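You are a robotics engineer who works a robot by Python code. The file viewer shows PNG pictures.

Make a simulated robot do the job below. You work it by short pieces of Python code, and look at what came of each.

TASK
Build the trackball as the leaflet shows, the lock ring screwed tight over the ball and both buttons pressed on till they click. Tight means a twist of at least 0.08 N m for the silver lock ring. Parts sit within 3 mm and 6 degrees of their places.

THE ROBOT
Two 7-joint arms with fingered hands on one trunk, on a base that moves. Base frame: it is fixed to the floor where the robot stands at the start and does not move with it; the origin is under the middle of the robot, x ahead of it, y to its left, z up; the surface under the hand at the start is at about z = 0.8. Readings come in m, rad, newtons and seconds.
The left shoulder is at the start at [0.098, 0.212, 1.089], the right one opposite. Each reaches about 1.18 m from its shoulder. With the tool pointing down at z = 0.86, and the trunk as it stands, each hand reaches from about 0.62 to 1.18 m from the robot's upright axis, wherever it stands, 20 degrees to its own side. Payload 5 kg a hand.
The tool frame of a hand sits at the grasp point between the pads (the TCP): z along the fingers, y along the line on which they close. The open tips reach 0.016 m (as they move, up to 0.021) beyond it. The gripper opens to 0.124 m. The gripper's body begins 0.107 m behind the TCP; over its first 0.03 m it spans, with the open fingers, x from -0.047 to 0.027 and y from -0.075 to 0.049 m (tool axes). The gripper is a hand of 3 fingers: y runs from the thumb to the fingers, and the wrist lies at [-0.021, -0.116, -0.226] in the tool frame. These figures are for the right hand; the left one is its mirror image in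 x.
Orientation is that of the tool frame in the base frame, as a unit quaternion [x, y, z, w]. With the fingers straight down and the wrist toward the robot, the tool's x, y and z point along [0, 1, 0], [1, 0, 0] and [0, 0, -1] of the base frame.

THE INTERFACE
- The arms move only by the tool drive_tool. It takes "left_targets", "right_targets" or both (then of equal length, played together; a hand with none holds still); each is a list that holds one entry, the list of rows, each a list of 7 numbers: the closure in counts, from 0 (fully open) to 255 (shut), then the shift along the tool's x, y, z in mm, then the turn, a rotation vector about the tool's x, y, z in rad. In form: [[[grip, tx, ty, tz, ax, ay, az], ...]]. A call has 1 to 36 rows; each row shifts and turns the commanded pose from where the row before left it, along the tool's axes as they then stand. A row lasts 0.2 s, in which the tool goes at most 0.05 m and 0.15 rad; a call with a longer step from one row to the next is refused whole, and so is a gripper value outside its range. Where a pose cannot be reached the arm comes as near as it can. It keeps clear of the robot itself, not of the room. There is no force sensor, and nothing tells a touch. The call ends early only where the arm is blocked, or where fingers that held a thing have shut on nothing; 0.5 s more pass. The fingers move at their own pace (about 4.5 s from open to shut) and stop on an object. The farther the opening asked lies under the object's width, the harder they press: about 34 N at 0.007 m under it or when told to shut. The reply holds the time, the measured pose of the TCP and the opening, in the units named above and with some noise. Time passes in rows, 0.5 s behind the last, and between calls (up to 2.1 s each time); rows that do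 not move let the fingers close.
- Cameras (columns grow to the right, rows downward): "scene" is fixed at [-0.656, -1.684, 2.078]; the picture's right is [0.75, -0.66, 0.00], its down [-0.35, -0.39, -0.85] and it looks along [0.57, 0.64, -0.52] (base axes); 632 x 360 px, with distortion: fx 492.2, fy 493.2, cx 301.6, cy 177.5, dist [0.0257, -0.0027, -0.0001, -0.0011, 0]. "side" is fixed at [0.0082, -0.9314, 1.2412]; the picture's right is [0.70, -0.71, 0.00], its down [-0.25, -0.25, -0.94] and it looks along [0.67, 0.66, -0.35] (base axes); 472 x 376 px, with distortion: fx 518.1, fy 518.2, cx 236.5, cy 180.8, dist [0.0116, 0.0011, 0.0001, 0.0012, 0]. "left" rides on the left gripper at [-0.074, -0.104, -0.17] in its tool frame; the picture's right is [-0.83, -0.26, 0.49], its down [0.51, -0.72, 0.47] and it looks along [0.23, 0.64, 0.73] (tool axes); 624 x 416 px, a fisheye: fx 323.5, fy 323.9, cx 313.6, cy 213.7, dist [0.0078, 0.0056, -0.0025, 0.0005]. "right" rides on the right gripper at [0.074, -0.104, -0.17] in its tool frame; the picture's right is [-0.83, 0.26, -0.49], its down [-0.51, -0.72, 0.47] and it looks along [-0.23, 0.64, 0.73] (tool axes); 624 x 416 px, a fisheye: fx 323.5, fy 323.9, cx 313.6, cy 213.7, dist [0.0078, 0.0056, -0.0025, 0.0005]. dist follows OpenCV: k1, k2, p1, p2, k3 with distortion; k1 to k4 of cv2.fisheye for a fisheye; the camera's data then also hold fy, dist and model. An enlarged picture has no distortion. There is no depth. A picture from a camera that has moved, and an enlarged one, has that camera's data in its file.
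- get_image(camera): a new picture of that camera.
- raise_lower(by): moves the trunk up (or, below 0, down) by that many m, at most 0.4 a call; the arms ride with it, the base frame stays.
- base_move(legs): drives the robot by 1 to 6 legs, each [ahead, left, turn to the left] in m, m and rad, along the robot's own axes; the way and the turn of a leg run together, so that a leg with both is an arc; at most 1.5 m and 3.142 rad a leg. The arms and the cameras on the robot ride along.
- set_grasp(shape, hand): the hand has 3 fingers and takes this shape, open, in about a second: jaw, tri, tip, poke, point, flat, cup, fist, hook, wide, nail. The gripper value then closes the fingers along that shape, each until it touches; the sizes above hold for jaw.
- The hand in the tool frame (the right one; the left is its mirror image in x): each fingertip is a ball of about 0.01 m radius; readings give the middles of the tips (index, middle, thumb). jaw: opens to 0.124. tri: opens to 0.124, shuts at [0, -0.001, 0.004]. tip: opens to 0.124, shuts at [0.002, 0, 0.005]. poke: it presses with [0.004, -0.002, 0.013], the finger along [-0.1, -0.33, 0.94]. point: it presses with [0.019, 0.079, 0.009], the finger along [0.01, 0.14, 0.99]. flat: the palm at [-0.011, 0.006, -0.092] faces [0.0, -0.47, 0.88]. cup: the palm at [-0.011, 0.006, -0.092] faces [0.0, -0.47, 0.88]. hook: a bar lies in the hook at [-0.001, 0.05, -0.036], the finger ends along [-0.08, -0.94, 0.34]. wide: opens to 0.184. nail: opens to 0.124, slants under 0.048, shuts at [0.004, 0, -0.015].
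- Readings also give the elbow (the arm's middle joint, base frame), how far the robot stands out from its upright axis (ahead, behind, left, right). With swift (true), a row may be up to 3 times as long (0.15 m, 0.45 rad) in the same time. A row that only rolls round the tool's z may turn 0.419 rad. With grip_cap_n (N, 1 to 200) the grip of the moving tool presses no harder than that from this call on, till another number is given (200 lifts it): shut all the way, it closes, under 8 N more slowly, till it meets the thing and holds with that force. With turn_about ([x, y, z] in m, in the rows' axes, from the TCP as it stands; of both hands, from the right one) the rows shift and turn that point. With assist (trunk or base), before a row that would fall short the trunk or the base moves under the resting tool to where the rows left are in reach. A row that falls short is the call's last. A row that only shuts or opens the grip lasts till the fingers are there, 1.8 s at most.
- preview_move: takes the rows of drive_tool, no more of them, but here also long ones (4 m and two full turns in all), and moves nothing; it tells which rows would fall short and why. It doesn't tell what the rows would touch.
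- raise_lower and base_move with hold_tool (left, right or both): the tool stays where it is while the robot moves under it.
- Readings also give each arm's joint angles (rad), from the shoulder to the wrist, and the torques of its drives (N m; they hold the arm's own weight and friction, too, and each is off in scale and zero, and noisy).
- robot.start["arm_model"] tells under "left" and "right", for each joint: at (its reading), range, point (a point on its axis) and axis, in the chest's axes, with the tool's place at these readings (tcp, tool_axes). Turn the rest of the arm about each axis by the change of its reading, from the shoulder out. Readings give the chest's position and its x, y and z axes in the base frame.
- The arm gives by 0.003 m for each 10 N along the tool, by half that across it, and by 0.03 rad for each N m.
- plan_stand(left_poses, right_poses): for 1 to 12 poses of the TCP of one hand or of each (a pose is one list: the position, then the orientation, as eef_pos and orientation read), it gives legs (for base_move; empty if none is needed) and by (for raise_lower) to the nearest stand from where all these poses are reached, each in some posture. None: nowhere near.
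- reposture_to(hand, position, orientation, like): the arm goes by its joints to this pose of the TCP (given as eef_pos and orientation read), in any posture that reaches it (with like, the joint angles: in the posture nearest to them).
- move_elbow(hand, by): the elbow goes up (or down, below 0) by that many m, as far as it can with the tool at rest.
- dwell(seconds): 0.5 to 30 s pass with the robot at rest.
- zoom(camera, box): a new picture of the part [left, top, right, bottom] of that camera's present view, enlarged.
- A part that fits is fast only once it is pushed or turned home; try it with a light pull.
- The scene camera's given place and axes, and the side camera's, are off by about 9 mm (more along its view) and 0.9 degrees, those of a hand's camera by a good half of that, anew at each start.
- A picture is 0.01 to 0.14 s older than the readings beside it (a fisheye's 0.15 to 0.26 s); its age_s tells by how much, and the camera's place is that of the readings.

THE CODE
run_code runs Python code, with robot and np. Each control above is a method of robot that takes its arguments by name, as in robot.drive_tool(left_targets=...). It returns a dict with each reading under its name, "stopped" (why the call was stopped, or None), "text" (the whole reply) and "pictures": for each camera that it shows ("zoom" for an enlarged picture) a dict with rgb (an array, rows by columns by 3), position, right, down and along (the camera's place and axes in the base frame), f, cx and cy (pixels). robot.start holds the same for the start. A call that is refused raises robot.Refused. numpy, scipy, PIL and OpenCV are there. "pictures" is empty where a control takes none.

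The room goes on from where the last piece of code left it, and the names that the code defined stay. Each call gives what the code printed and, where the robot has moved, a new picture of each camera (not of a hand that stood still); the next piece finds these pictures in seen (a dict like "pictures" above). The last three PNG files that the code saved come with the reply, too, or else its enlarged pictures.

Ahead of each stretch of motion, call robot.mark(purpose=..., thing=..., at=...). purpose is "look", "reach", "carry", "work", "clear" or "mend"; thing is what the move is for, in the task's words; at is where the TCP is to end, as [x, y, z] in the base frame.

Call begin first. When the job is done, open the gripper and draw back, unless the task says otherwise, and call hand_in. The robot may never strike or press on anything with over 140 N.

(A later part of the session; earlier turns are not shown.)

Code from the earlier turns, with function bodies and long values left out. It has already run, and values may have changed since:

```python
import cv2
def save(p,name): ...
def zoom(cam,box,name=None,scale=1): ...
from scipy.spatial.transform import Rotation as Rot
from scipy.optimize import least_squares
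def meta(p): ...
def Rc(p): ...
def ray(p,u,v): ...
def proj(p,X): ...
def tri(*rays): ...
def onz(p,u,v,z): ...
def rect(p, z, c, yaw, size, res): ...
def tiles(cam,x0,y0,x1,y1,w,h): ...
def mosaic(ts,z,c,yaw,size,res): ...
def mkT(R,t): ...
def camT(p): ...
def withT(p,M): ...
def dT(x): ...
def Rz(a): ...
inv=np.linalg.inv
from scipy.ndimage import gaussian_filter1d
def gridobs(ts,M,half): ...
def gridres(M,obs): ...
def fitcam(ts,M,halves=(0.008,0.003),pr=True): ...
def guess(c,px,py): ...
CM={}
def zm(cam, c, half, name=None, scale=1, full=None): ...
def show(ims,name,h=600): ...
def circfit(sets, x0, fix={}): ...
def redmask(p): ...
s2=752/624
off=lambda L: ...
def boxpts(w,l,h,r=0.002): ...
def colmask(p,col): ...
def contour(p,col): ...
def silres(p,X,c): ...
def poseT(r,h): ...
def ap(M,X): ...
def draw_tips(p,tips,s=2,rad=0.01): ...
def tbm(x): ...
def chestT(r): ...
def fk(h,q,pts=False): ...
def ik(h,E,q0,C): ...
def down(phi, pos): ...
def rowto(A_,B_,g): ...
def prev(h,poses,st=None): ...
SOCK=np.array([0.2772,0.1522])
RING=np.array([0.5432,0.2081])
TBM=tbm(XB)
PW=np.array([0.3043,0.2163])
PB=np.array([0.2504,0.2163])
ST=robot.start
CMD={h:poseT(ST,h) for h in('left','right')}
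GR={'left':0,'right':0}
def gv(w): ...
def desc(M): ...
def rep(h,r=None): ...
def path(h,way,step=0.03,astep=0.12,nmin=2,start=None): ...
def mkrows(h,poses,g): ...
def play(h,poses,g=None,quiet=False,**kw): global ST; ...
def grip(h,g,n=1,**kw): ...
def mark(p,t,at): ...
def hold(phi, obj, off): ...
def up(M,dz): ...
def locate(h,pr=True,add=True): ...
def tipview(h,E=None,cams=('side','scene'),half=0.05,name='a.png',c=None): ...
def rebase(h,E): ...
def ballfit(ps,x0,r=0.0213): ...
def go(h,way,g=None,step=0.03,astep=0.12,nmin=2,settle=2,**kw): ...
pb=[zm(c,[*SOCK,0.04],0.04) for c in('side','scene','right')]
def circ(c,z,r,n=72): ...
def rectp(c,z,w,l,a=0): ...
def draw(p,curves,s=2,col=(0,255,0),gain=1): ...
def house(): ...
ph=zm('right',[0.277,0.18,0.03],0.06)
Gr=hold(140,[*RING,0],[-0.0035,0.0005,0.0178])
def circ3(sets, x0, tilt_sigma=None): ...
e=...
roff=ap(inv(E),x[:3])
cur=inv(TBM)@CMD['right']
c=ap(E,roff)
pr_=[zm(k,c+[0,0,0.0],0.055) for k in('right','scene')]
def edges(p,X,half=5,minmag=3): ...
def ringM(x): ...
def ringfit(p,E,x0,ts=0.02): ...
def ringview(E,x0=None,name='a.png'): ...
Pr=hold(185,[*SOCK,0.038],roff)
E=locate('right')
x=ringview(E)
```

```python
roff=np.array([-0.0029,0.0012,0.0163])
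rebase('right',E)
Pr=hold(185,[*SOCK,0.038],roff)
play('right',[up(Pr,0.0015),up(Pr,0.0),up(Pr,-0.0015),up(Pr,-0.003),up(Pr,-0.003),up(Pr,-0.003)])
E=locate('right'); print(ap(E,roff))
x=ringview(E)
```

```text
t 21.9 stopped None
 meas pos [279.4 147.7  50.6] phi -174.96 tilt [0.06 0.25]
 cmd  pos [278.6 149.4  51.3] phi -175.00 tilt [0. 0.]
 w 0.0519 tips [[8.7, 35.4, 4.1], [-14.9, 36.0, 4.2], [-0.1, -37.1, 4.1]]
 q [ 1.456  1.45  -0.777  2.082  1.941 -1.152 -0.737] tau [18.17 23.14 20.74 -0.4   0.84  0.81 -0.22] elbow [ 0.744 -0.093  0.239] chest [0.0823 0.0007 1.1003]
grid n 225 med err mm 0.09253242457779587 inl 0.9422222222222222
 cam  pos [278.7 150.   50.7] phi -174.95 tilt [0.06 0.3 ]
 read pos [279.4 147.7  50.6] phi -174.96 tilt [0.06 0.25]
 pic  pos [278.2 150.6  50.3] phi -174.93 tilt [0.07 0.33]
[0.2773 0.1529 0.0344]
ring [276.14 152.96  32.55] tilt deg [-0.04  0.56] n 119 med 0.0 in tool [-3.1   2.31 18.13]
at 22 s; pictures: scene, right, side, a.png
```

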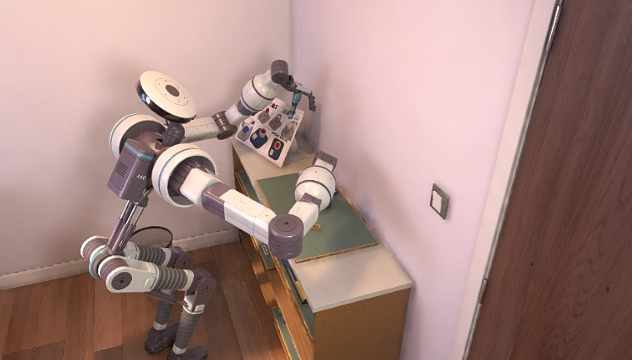

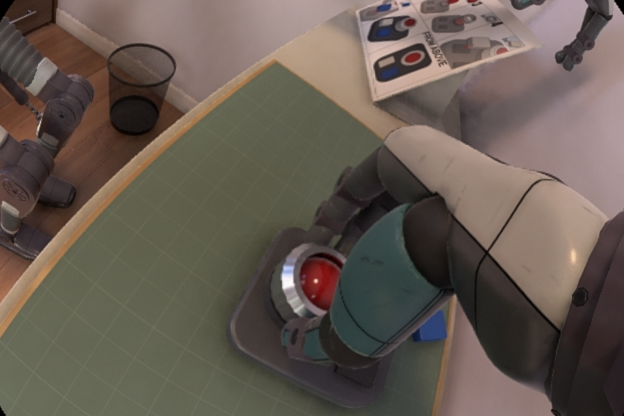

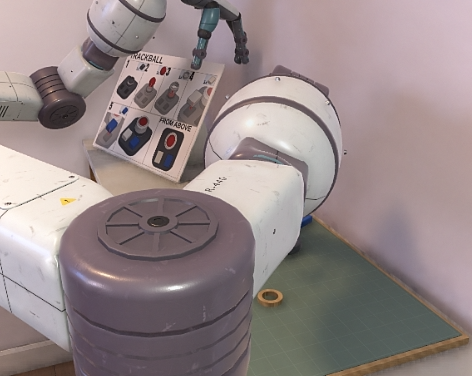

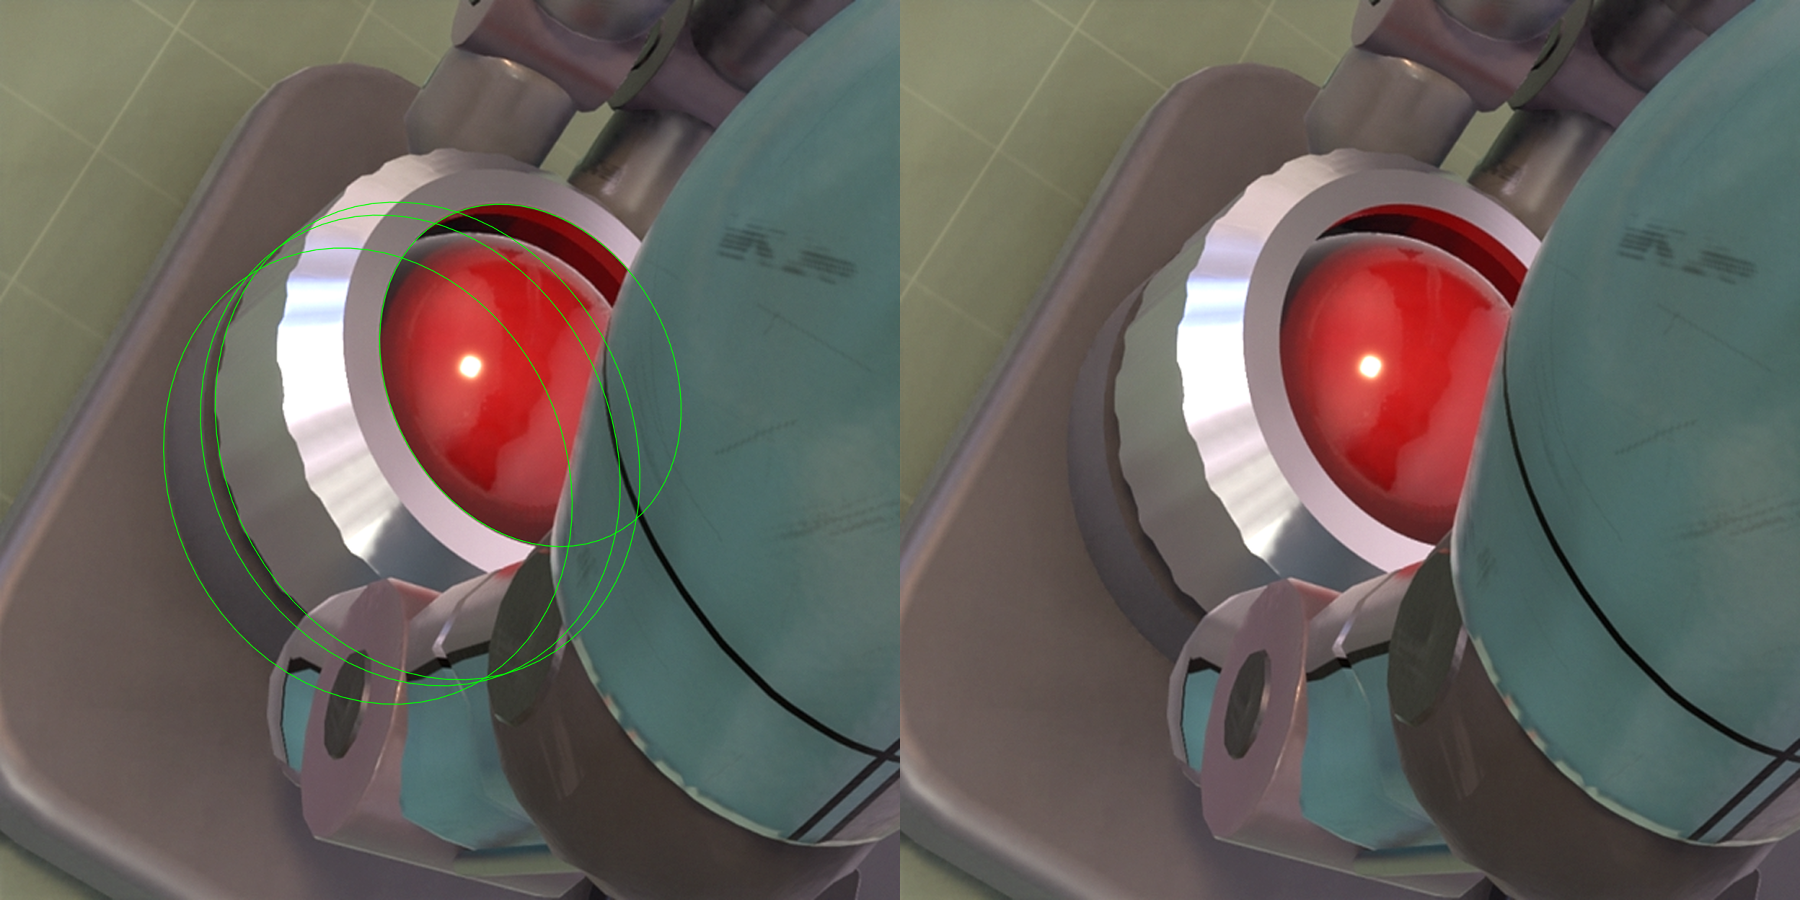

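```python
def screw(p0,p1,z0,z1,rate=8.0,settle=2,c=None):
    c=SOCK if c is None else c
    n=2
    while True:
        v=np.minimum(1,np.minimum(np.arange(1,n+1),np.arange(n,0,-1))/2.0)
        if v.sum()*rate>=abs(p1-p0): break
        n+=1
    t=np.cumsum(v)/v.sum()
    P=[hold(p0+(p1-p0)*s,[*c,z0+(z1-z0)*s],roff) for s in t]
    return P+[P[-1]]*settle
mark('work','silver lock ring',hold(115,[*SOCK,0.033],roff)[:3,3])
play('right',screw(185,115,0.0335,0.0328,settle=1))
E=locate('right'); print(ap(E,roff))
x=ringview(E)
ph=zm('right',[0.277,0.18,0.02],0.085)
def outline():
    return [boxo@Rz(HY).T+[*SOCK,0]]
show([draw(ph,house(),gain=1.5),draw(zm('side',[0.277,0.18,0.03],0.06),house(),gain=1.5)],'b.png',800)
```

```text
t 24.5 stopped None
 meas pos [275.1 148.9  49.3] phi 114.82 tilt [-0.43  0.17]
 cmd  pos [275.1 149.9  49.1] phi 115.00 tilt [0. 0.]
 w 0.0514 tips [[8.7, 35.4, 4.1], [-16.1, 36.8, 4.0], [1.2, -37.0, 4.2]]
 q [ 1.396  1.518 -0.754  2.407  1.049 -1.185  0.93 ] tau [13.61 21.13 16.97  0.07 -0.26  0.85 -0.22] elbow [ 0.755 -0.112  0.258] chest [0.0821 0.0005 1.1003]
grid n 324 med err mm 0.08894751142761448 inl 0.9444444444444444
 cam  pos [275.4 150.   50.3] phi 114.86 tilt [-0.08  0.16]
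 read pos [275.1 148.9  49.3] phi 114.82 tilt [-0.43  0.17]
 pic  pos [276.2 149.4  49.1] phi 114.99 tilt [-0.17  0.08]
[0.2775 0.1524 0.034 ]
ring [277.18 153.59  32.49] tilt deg [0.42 0.17] n 121 med 0.01 in tool [-3.08  2.43 17.8 ]
at 25 s; pictures: scene, right, side, a.png, b.png
```

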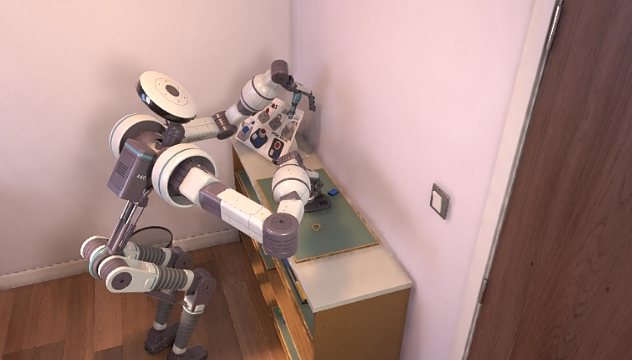

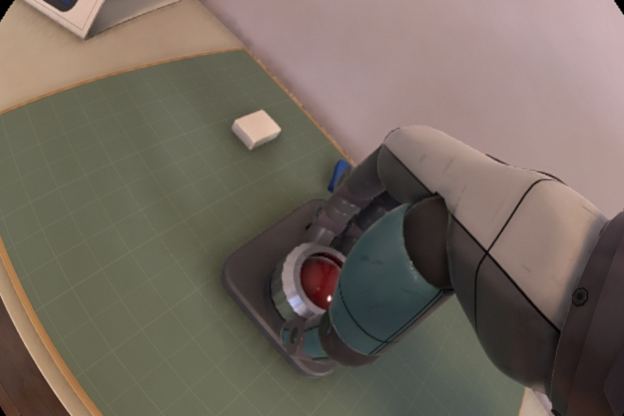

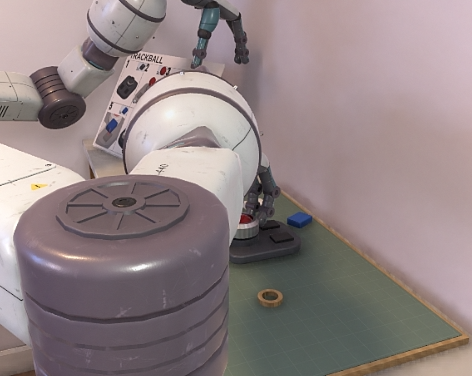

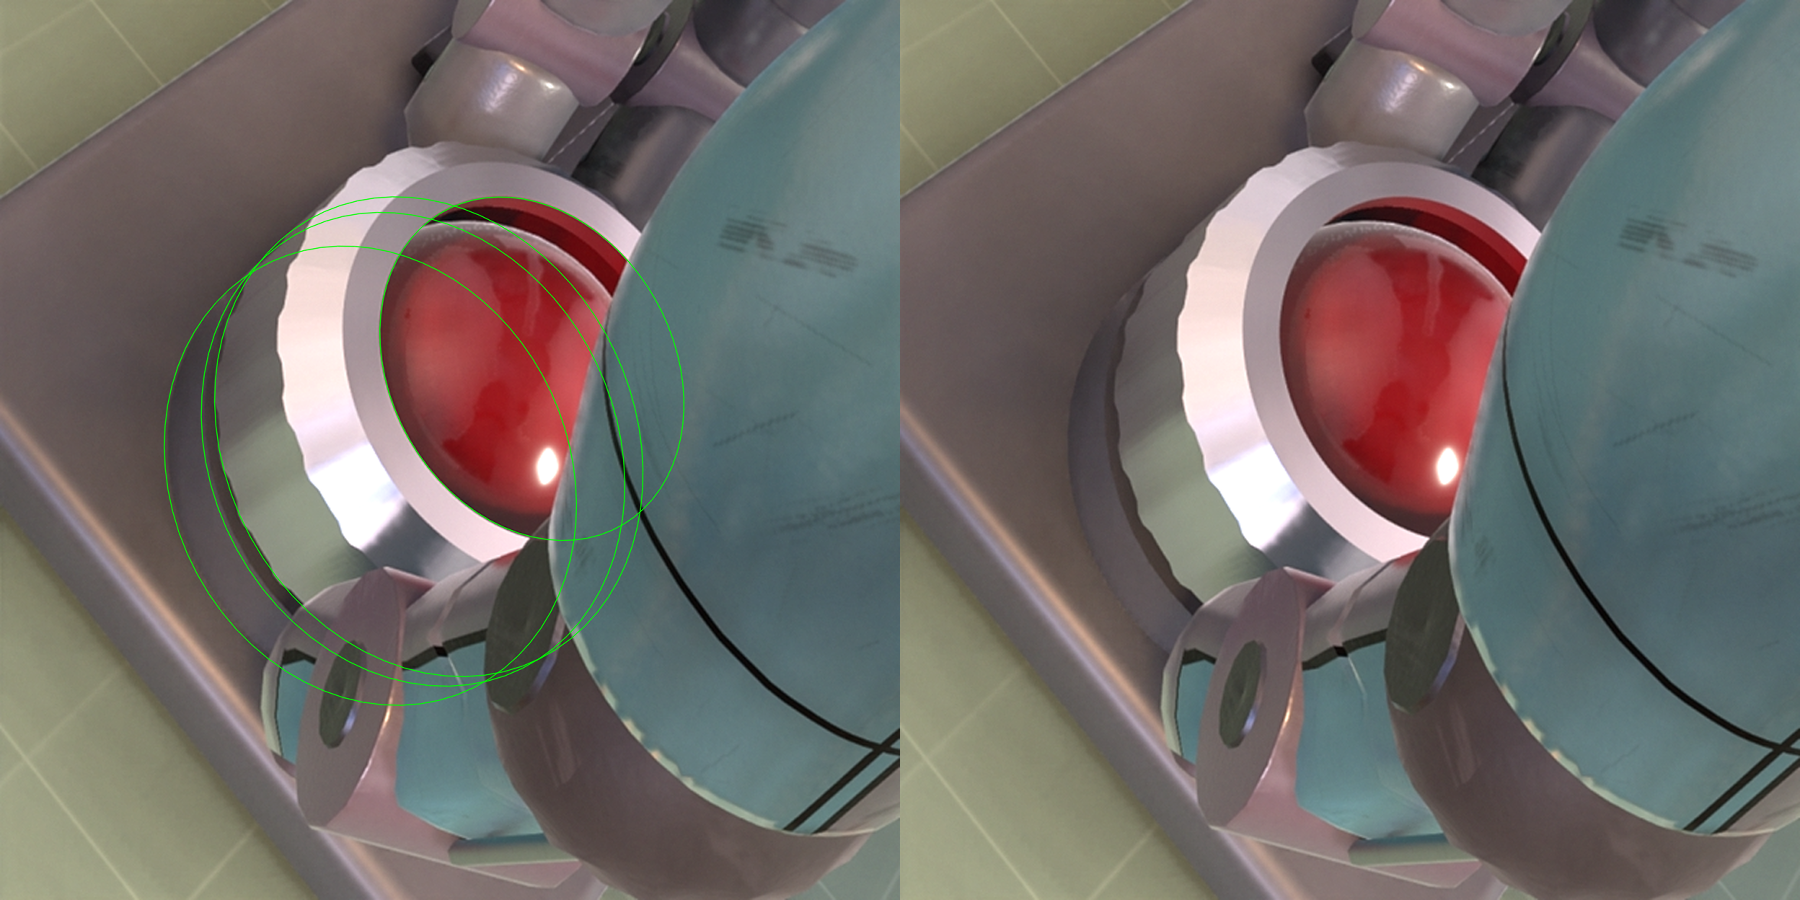

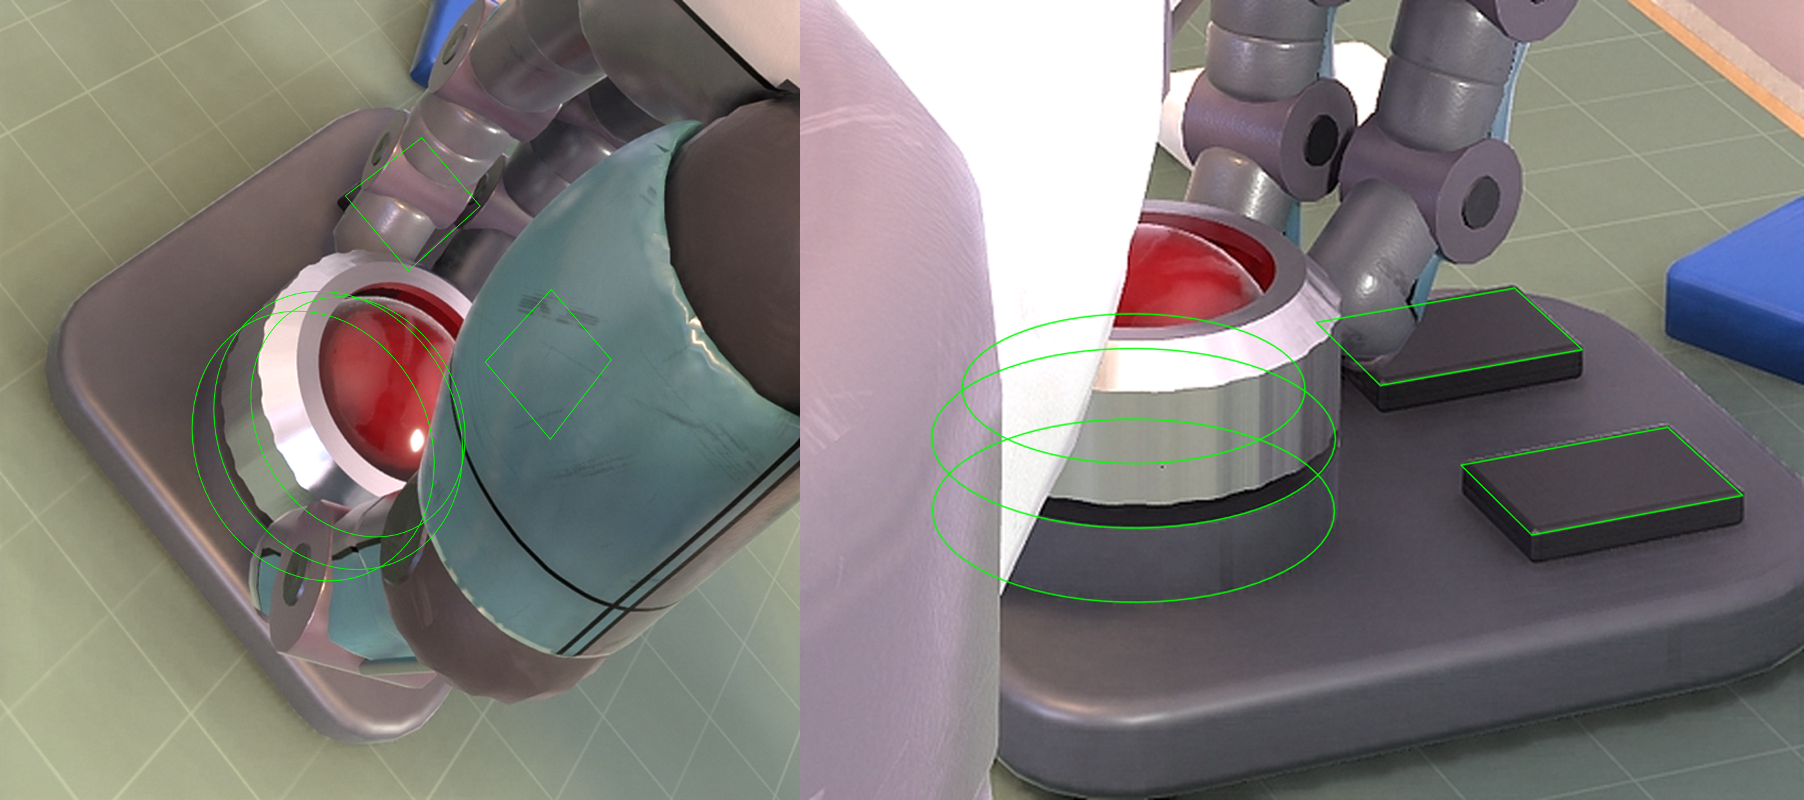

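```python
SBOX=[205,205,285,269]
def sideshot():
    return withT(zoom('side',SBOX),CM['side'])
SS=[sideshot()]
mark('work','silver lock ring',hold(50,[*SOCK,0.033],roff)[:3,3])
play('right',screw(115,50,0.0325,0.0315,settle=1))
E=locate('right'); print(ap(E,roff))
x=ringview(E)
SS.append(sideshot())
show([draw(p,house()[3:],gain=1.3) for p in SS[-2:]],'b.png',752)
```

```text
t 27.0 stopped None
 meas pos [274.9 153.9  48. ] phi 50.17 tilt [-0.25  0.53]
 cmd  pos [274.2 153.1  47.8] phi 50.00 tilt [0. 0.]
 w 0.0523 tips [[8.8, 35.0, 5.2], [-16.1, 36.8, 4.0], [-1.0, -37.5, 3.4]]
 q [ 2.044  1.204 -1.405  2.372  1.    -2.004  2.122] tau [21.4   2.86 15.59  0.63  0.01  0.28 -0.33] elbow [0.658 0.007 0.249] chest [0.0817 0.0009 1.1007]
grid n 206 med err mm 0.0724447540434367 inl 0.9854368932038835
 cam  pos [273.4 153.7  49.2] phi 52.20 tilt [-0.31  0.34]
 read pos [274.9 153.9  48. ] phi 50.17 tilt [-0.25  0.53]
 pic  pos [273.3 154.4  47.5] phi 50.25 tilt [-0.23  0.27]
[0.2763 0.153  0.0329]
ring [277.94 153.12  32.22] tilt deg [ 0.33 -0.24] n 118 med 0.0 in tool [-4.11  2.29 16.95]
at 27 s; pictures: scene, right, side, a.png, b.png
```

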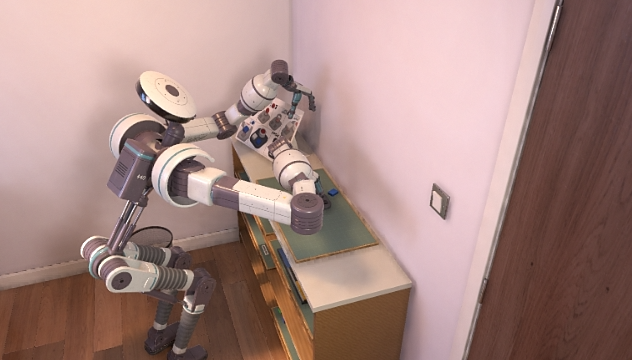

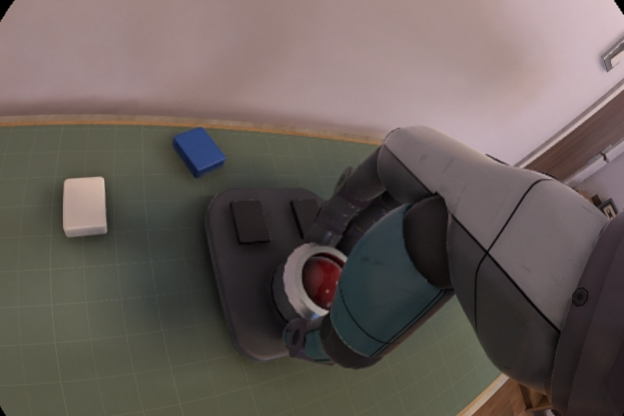

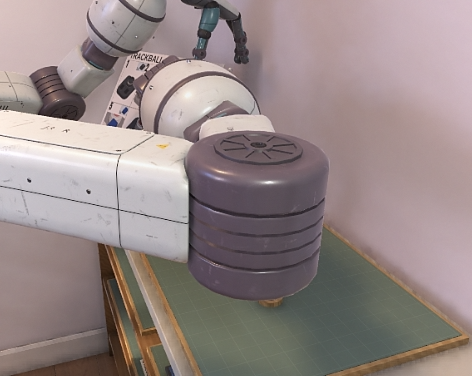

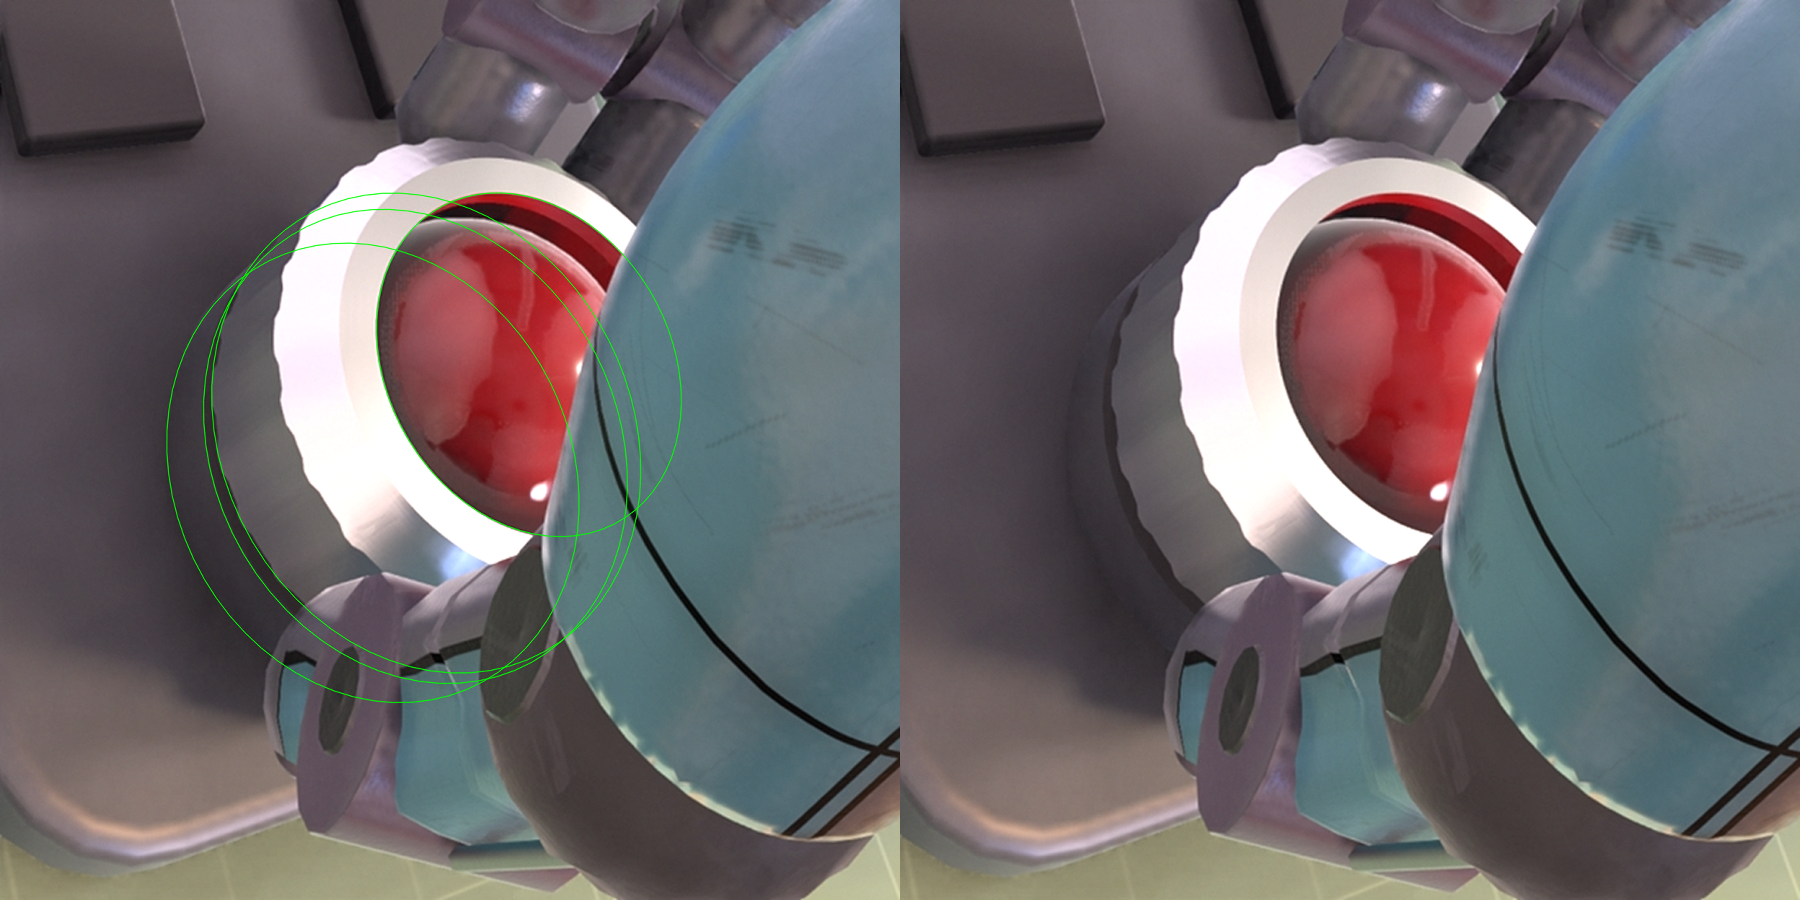

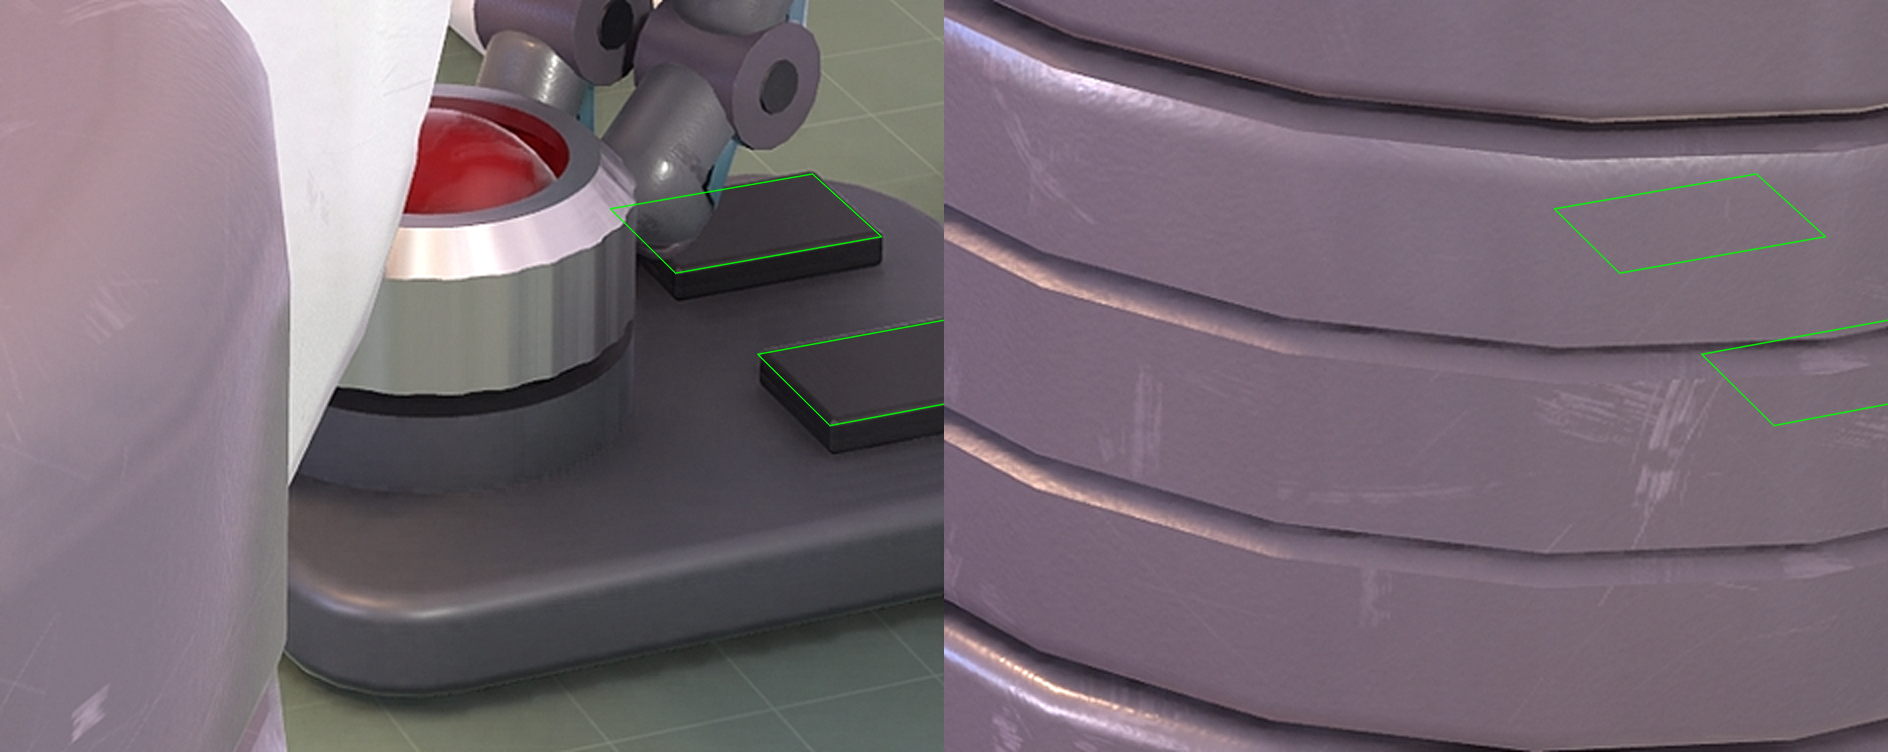

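```python
def ringz(x):
    top=ap(ringM(x),[0,0,0.0237]); o=CM['right'][:3,3]; d=top-o
    s=(SOCK-o[:2])@d[:2]/(d[:2]@d[:2]); X=o+s*d
    print('ring foot z on axis',round((X[2]-0.0237)*1e3,2),'miss',np.round((X[:2]-SOCK)*1e3,2)); return X[2]-0.0237
zr=ringz(x)
def rewind(p0,p1,z,rate=16.):
    global ST
    h='right'; A_=hold(p0,[*SOCK,z],roff); g=round(gv(0.070))
    rows=[[float(g),0,0,0,0,0,0]]
    r0=rowto(CMD[h],TBM@A_,g); r0[4:]=[0,0,0]; rows.append(r0)
    n=2
    while True:
        v=np.minimum(1,np.minimum(np.arange(1,n+1),np.arange(n,0,-1))/2.5)
        if v.sum()*rate>=abs(p1-p0): break
        n+=1
    for a in v/v.sum()*np.radians(p0-p1): rows.append([float(g),0,0,0,0,0,float(a)])
    rows.append([float(g),0,0,0,0,0,0])
    ST=robot.drive_tool(right_targets=[rows],turn_about=[float(roff[0]),float(roff[1]),0.0]); CMD[h]=TBM@hold(p1,[*SOCK,z],roff); GR[h]=g; rep(h)
    if ST['stopped']: print(ST['text'])
mark('work','silver lock ring',hold(190,[*SOCK,0.033],roff)[:3,3])
rewind(50,190,0.033)
E=locate('right'); print(ap(E,roff))
x=ringview(E,[*SOCK,0.033,0,0]); ringz(x)
```

```text
ring foot z on axis 33.31 miss [-0.16  0.54]
t 31.0 stopped None
 meas pos [279.6 147.6  47.3] phi -169.98 tilt [-0.02  0.47]
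 cmd  pos [278.9 149.6  49.3] phi -170.00 tilt [0. 0.]
 w 0.0688 tips [[8.4, 44.7, 5.4], [-15.8, 44.8, 3.9], [-0.1, -46.0, 2.7]]
 q [ 1.95   1.463 -1.321  2.058  2.019 -1.127 -0.862] tau [20.25  9.17 20.77 -0.26  0.92  0.79 -0.31] elbow [ 0.739 -0.082  0.265] chest [ 0.0819 -0.0005  1.1046]
grid n 228 med err mm 0.09034124119011722 inl 0.9298245614035088
 cam  pos [279.5 149.6  47.8] phi -173.41 tilt [-0.04  0.75]
 read pos [279.6 147.6  47.3] phi -169.98 tilt [-0.02  0.47]
 pic  pos [279.8 148.8  46.5] phi -169.79 tilt [0.03 0.39]
[0.2779 0.1526 0.0316]
ring [276.38 152.88  32.13] tilt deg [0.  0.5] n 117 med 0.01 in tool [-3.38  2.72 15.74]
ring foot z on axis 33.24 miss [0.14 0.25]
at 31 s; pictures: scene, right, side, a.png
```

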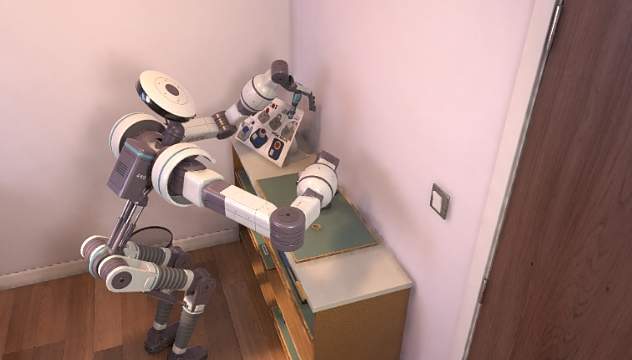

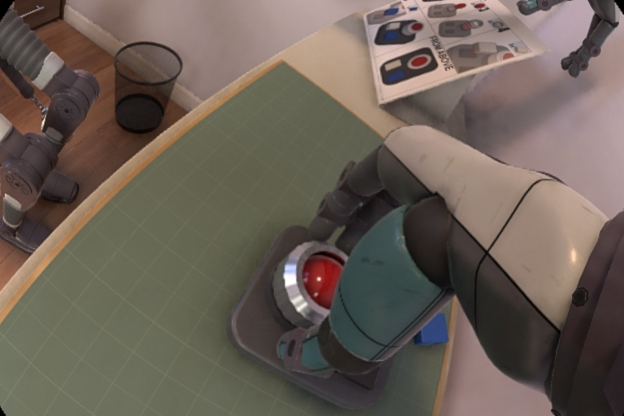

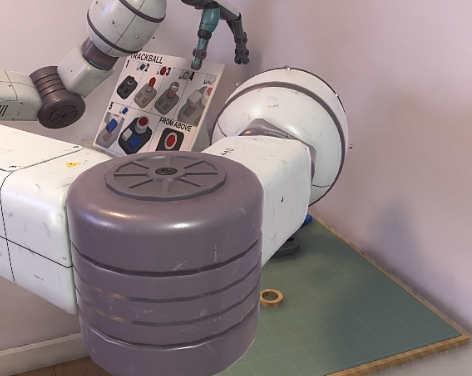

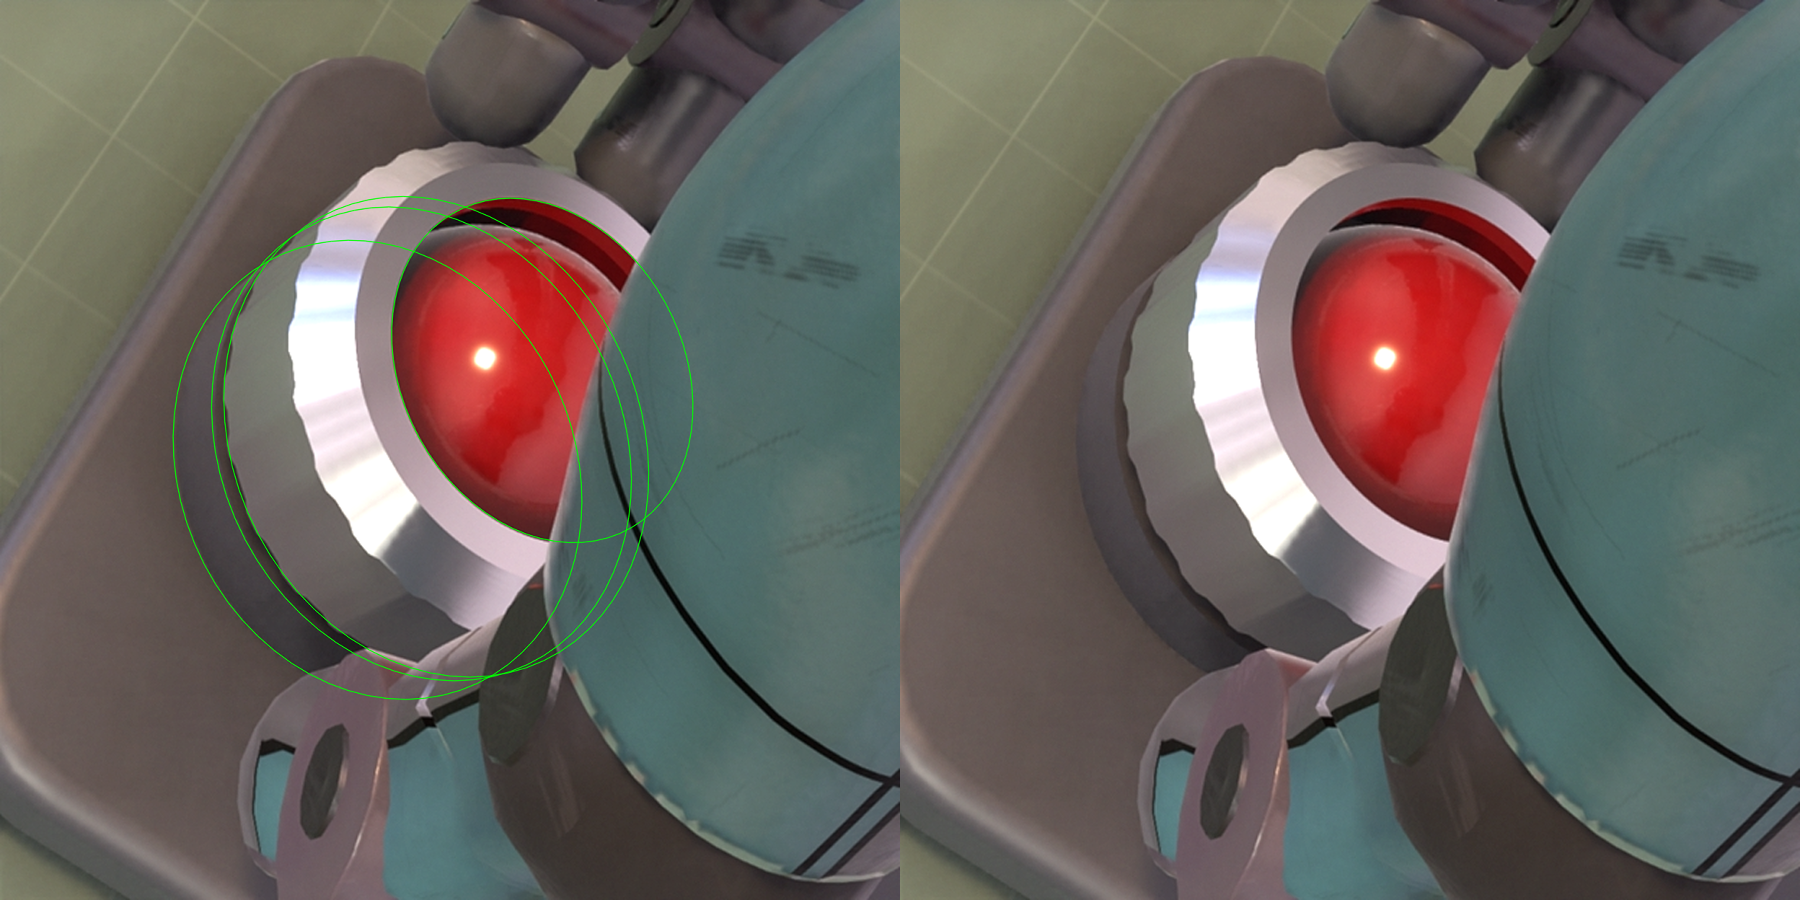

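```python
def stroke(p0,p1,z0,z1,close=True,cap=10,settle=2,rate=8.):
    P=screw(p0,p1,z0,z1,settle=settle,rate=rate)
    if close: P=[inv(TBM)@CMD['right']]+P
    mark('work','silver lock ring',P[-1][:3,3])
    play('right',P,gv(0.046),grip_cap_n=cap)
def check():
    global E,x
    E=locate('right'); print(ap(E,roff))
    c=ap(E,roff); p=zm('right',[*SOCK,c[2]+0.003],0.052)
    x=ringfit(p,E,[*SOCK,x[2],0,0]); ringz(x)
    ph=zm('right',[0.277,0.18,0.02],0.085)
    show([draw(p,[],gain=1.3),draw(ph,house(),gain=1.5)],'a.png',900); return p
stroke(190,110,0.0325,0.032)
p=check()
SS.append(sideshot())
show([draw(p,house()[3:],gain=1.3) for p in (SS[0],SS[-1])],'b.png',752)
```

```text
t 34.6 stopped None
 meas pos [276.6 149.3  46.9] phi 110.12 tilt [-0.42  0.18]
 cmd  pos [274.9 150.1  48.3] phi 110.00 tilt [0. 0.]
 w 0.051 tips [[8.4, 35.2, 4.7], [-16.0, 36.5, 4.6], [-0.6, -36.7, 3.9]]
 q [ 1.873  1.513 -1.258  2.417  0.997 -1.215  1.051] tau [16.41  9.39 18.24  0.38 -0.89  0.93 -0.24] elbow [ 0.752 -0.104  0.268] chest [ 0.0819 -0.0004  1.1032]
grid n 305 med err mm 0.08696311774458731 inl 0.9442622950819672
 cam  pos [275.  150.4  47.6] phi 110.13 tilt [-0.3   0.07]
 read pos [276.6 149.3  46.9] phi 110.12 tilt [-0.42  0.18]
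 pic  pos [276.3 150.7  45.7] phi 110.23 tilt [-0.12  0.06]
[0.2772 0.1525 0.0313]
ring [277.32 153.4   31.82] tilt deg [0.43 0.26] n 121 med 0.0 in tool [-3.28  1.99 15.75]
ring foot z on axis 33.18 miss [-0.05  0.01]
at 35 s; pictures: scene, right, side, a.png, b.png
```

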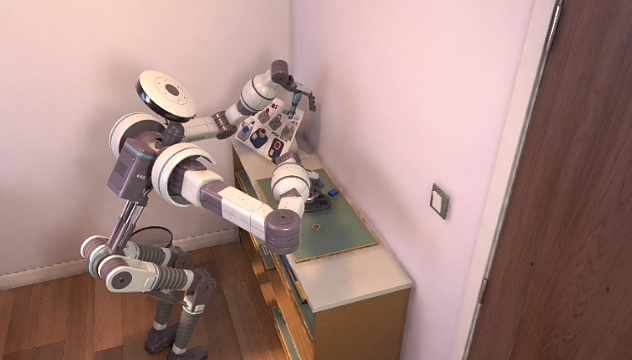

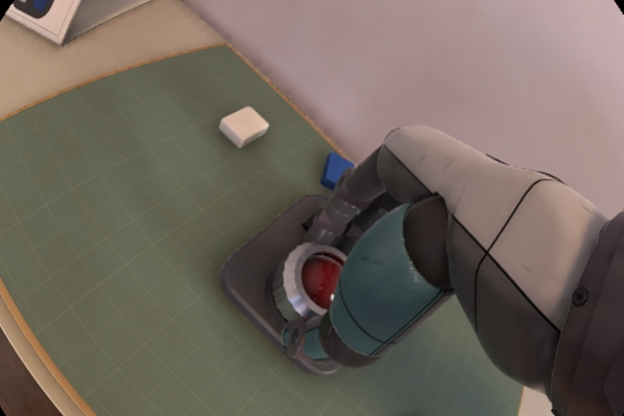

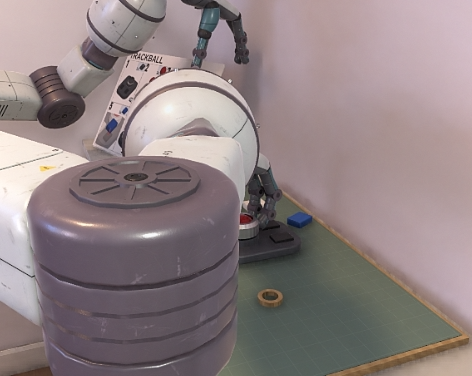

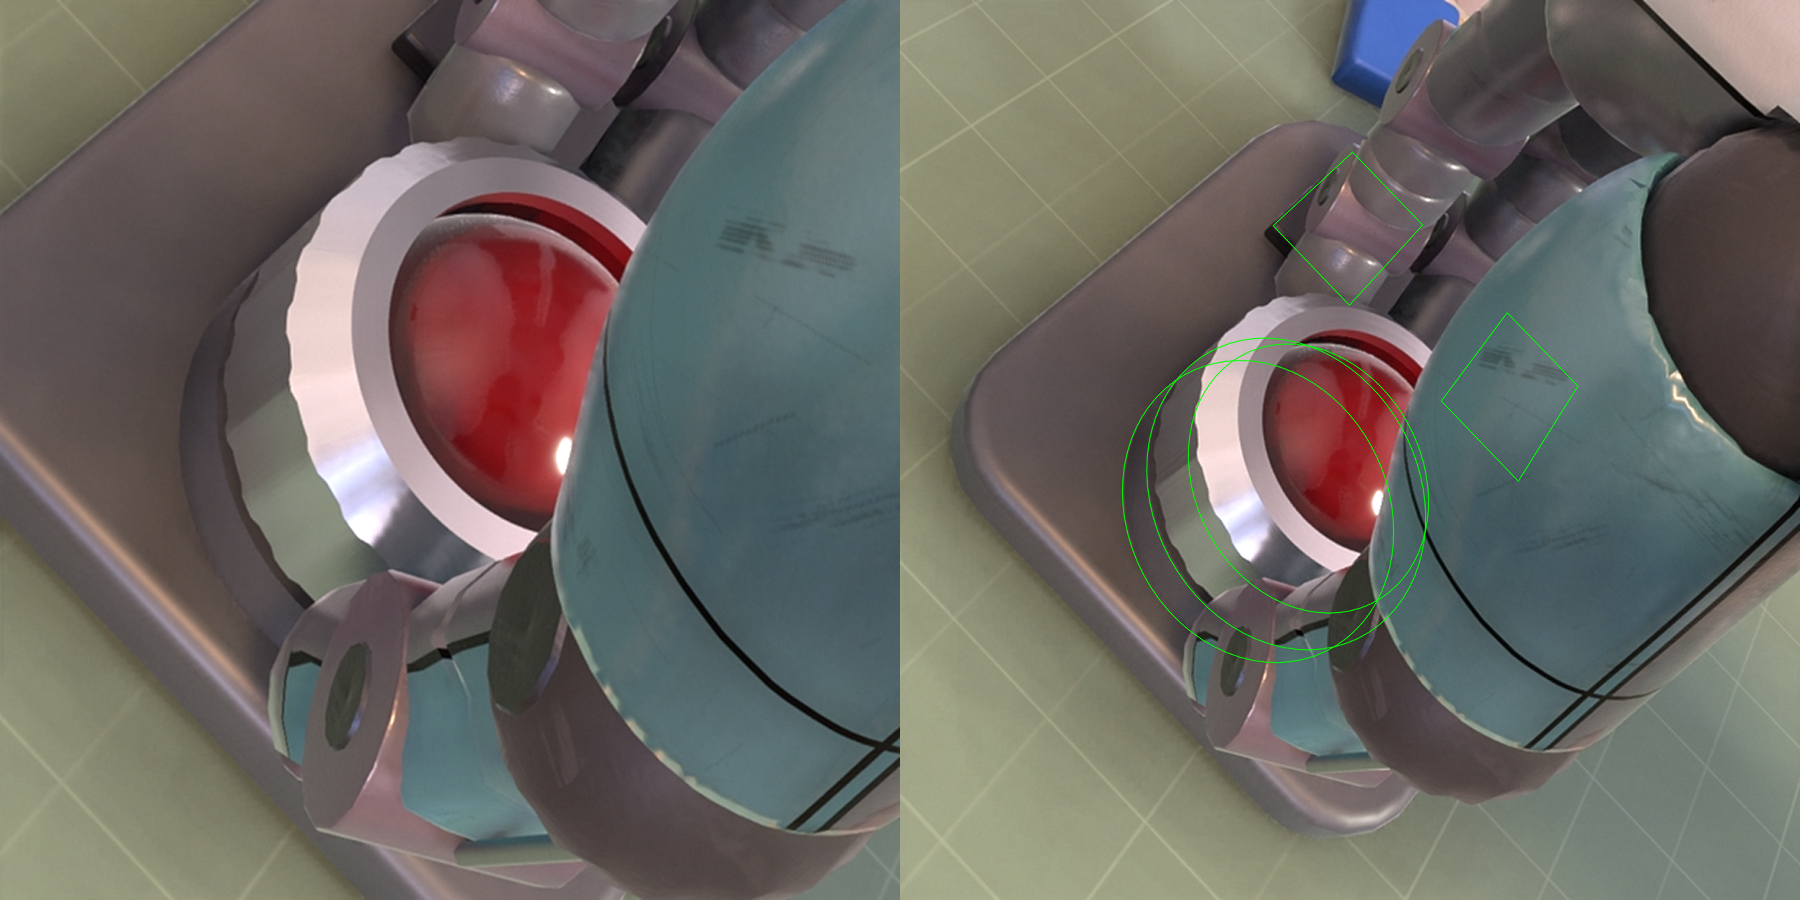

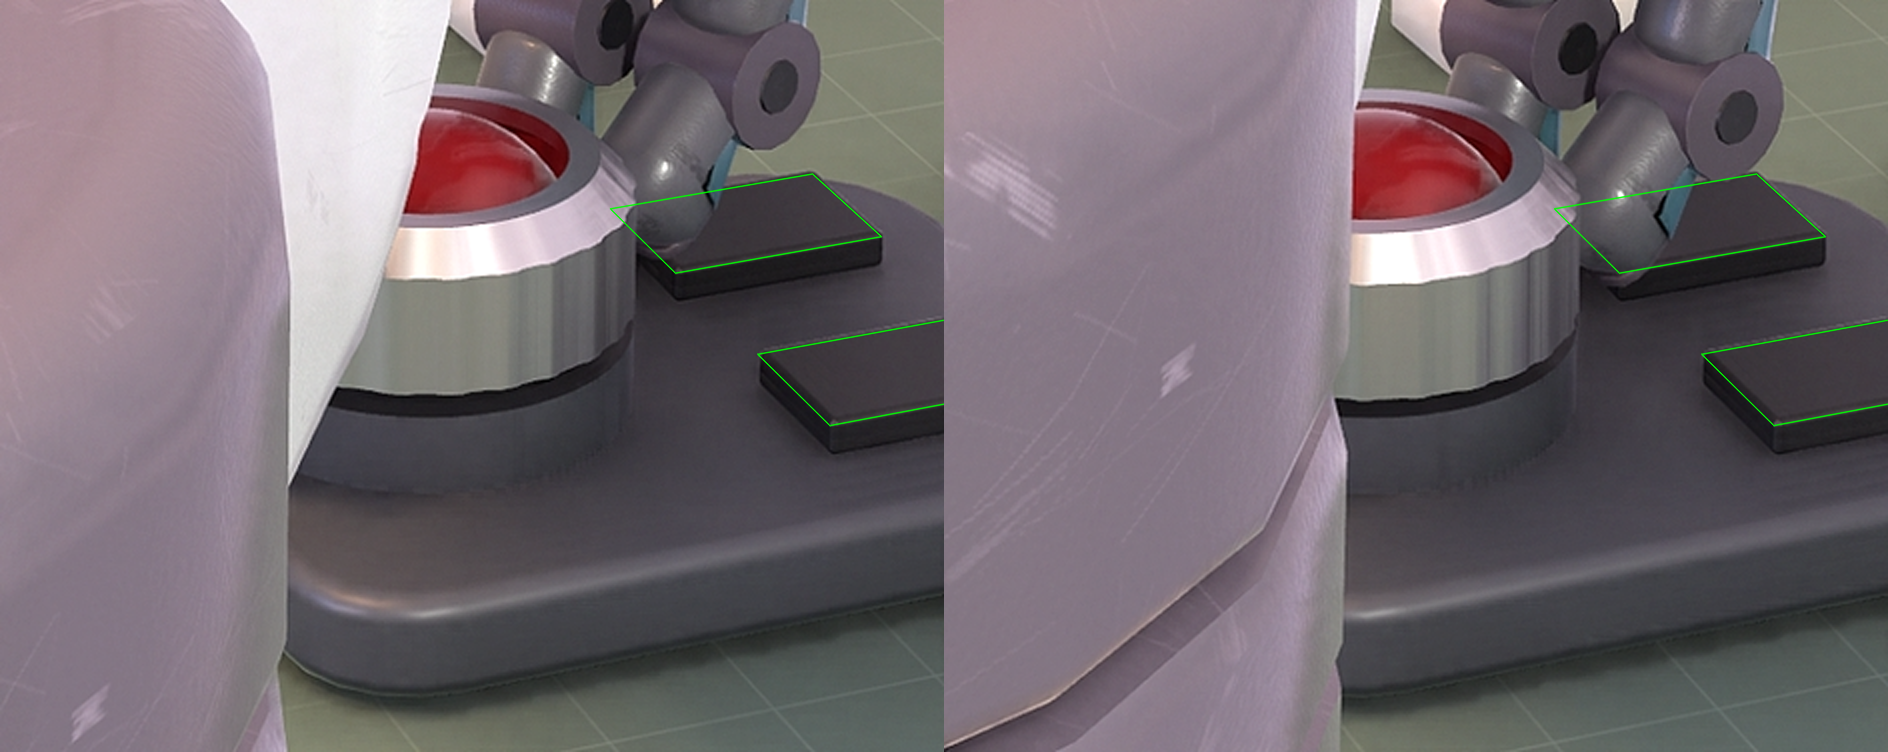

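```python
stroke(110,50,0.0325,0.0325,close=False,settle=0)
rewind(50,190,0.0335,rate=14)
stroke(190,50,0.0335,0.0325)
p=check()
```

```text
t 37.6 stopped None
 meas pos [275.6 152.8  47.4] phi 49.95 tilt [-0.41 -0.02]
 cmd  pos [274.2 153.1  48.8] phi 50.00 tilt [0. 0.]
 w 0.0511 tips [[8.4, 35.2, 4.7], [-16.1, 34.6, 5.9], [0.0, -38.0, 3.6]]
 q [ 2.026  1.204 -1.395  2.372  1.002 -2.005  2.124] tau [25.26  6.73 19.53 -0.29 -1.47 -0.57 -0.16] elbow [0.66  0.008 0.252] chest [ 0.0816 -0.0011  1.102 ]
t 42.6 stopped None
 meas pos [279.2 149.2  49.5] phi -170.21 tilt [0.19 0.17]
 cmd  pos [278.9 149.6  49.8] phi -170.00 tilt [0. 0.]
 w 0.0695 tips [[8.8, 45.4, 5.6], [-16.1, 45.1, 4.8], [-0.5, -46.6, 3.8]]
 q [ 1.965  1.459 -1.335  2.054  2.019 -1.131 -0.853] tau [18.71  8.39 20.48 -0.19  1.06  0.95 -0.29] elbow [ 0.739 -0.086  0.267] chest [ 0.0815 -0.0002  1.1031]
t 47.8 stopped None
 meas pos [276.4 151.6  47.3] phi 49.95 tilt [-0.2   0.28]
 cmd  pos [274.2 153.1  48.8] phi 50.00 tilt [0. 0.]
 w 0.0517 tips [[9.6, 36.2, 4.7], [-16.1, 34.6, 3.6], [0.0, -38.3, 4.6]]
 q [ 2.026  1.204 -1.395  2.372  0.997 -2.009  2.124] tau [24.25  4.56 17.33 -0.34 -1.09 -0.77 -0.28] elbow [0.66 0.01 0.25] chest [ 0.0822 -0.0008  1.1017]
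grid n 195 med err mm 0.07470203990692093 inl 0.9846153846153847
 cam  pos [274.5 153.2  48.4] phi 50.01 tilt [-0.36  0.19]
 read pos [276.4 151.6  47.3] phi 49.95 tilt [-0.2   0.28]
 pic  pos [274.8 152.3  47.5] phi 50.02 tilt [-0.19  0.08]
[0.2774 0.1523 0.0321]
ring [276.45 153.57  31.15] tilt deg [ 0.2  -0.19] n 118 med 0.0 in tool [-1.32  1.56 17.26]
ring foot z on axis 30.54 miss [-0.38  1.41]
at 48 s; pictures: scene, right, side, a.png
```

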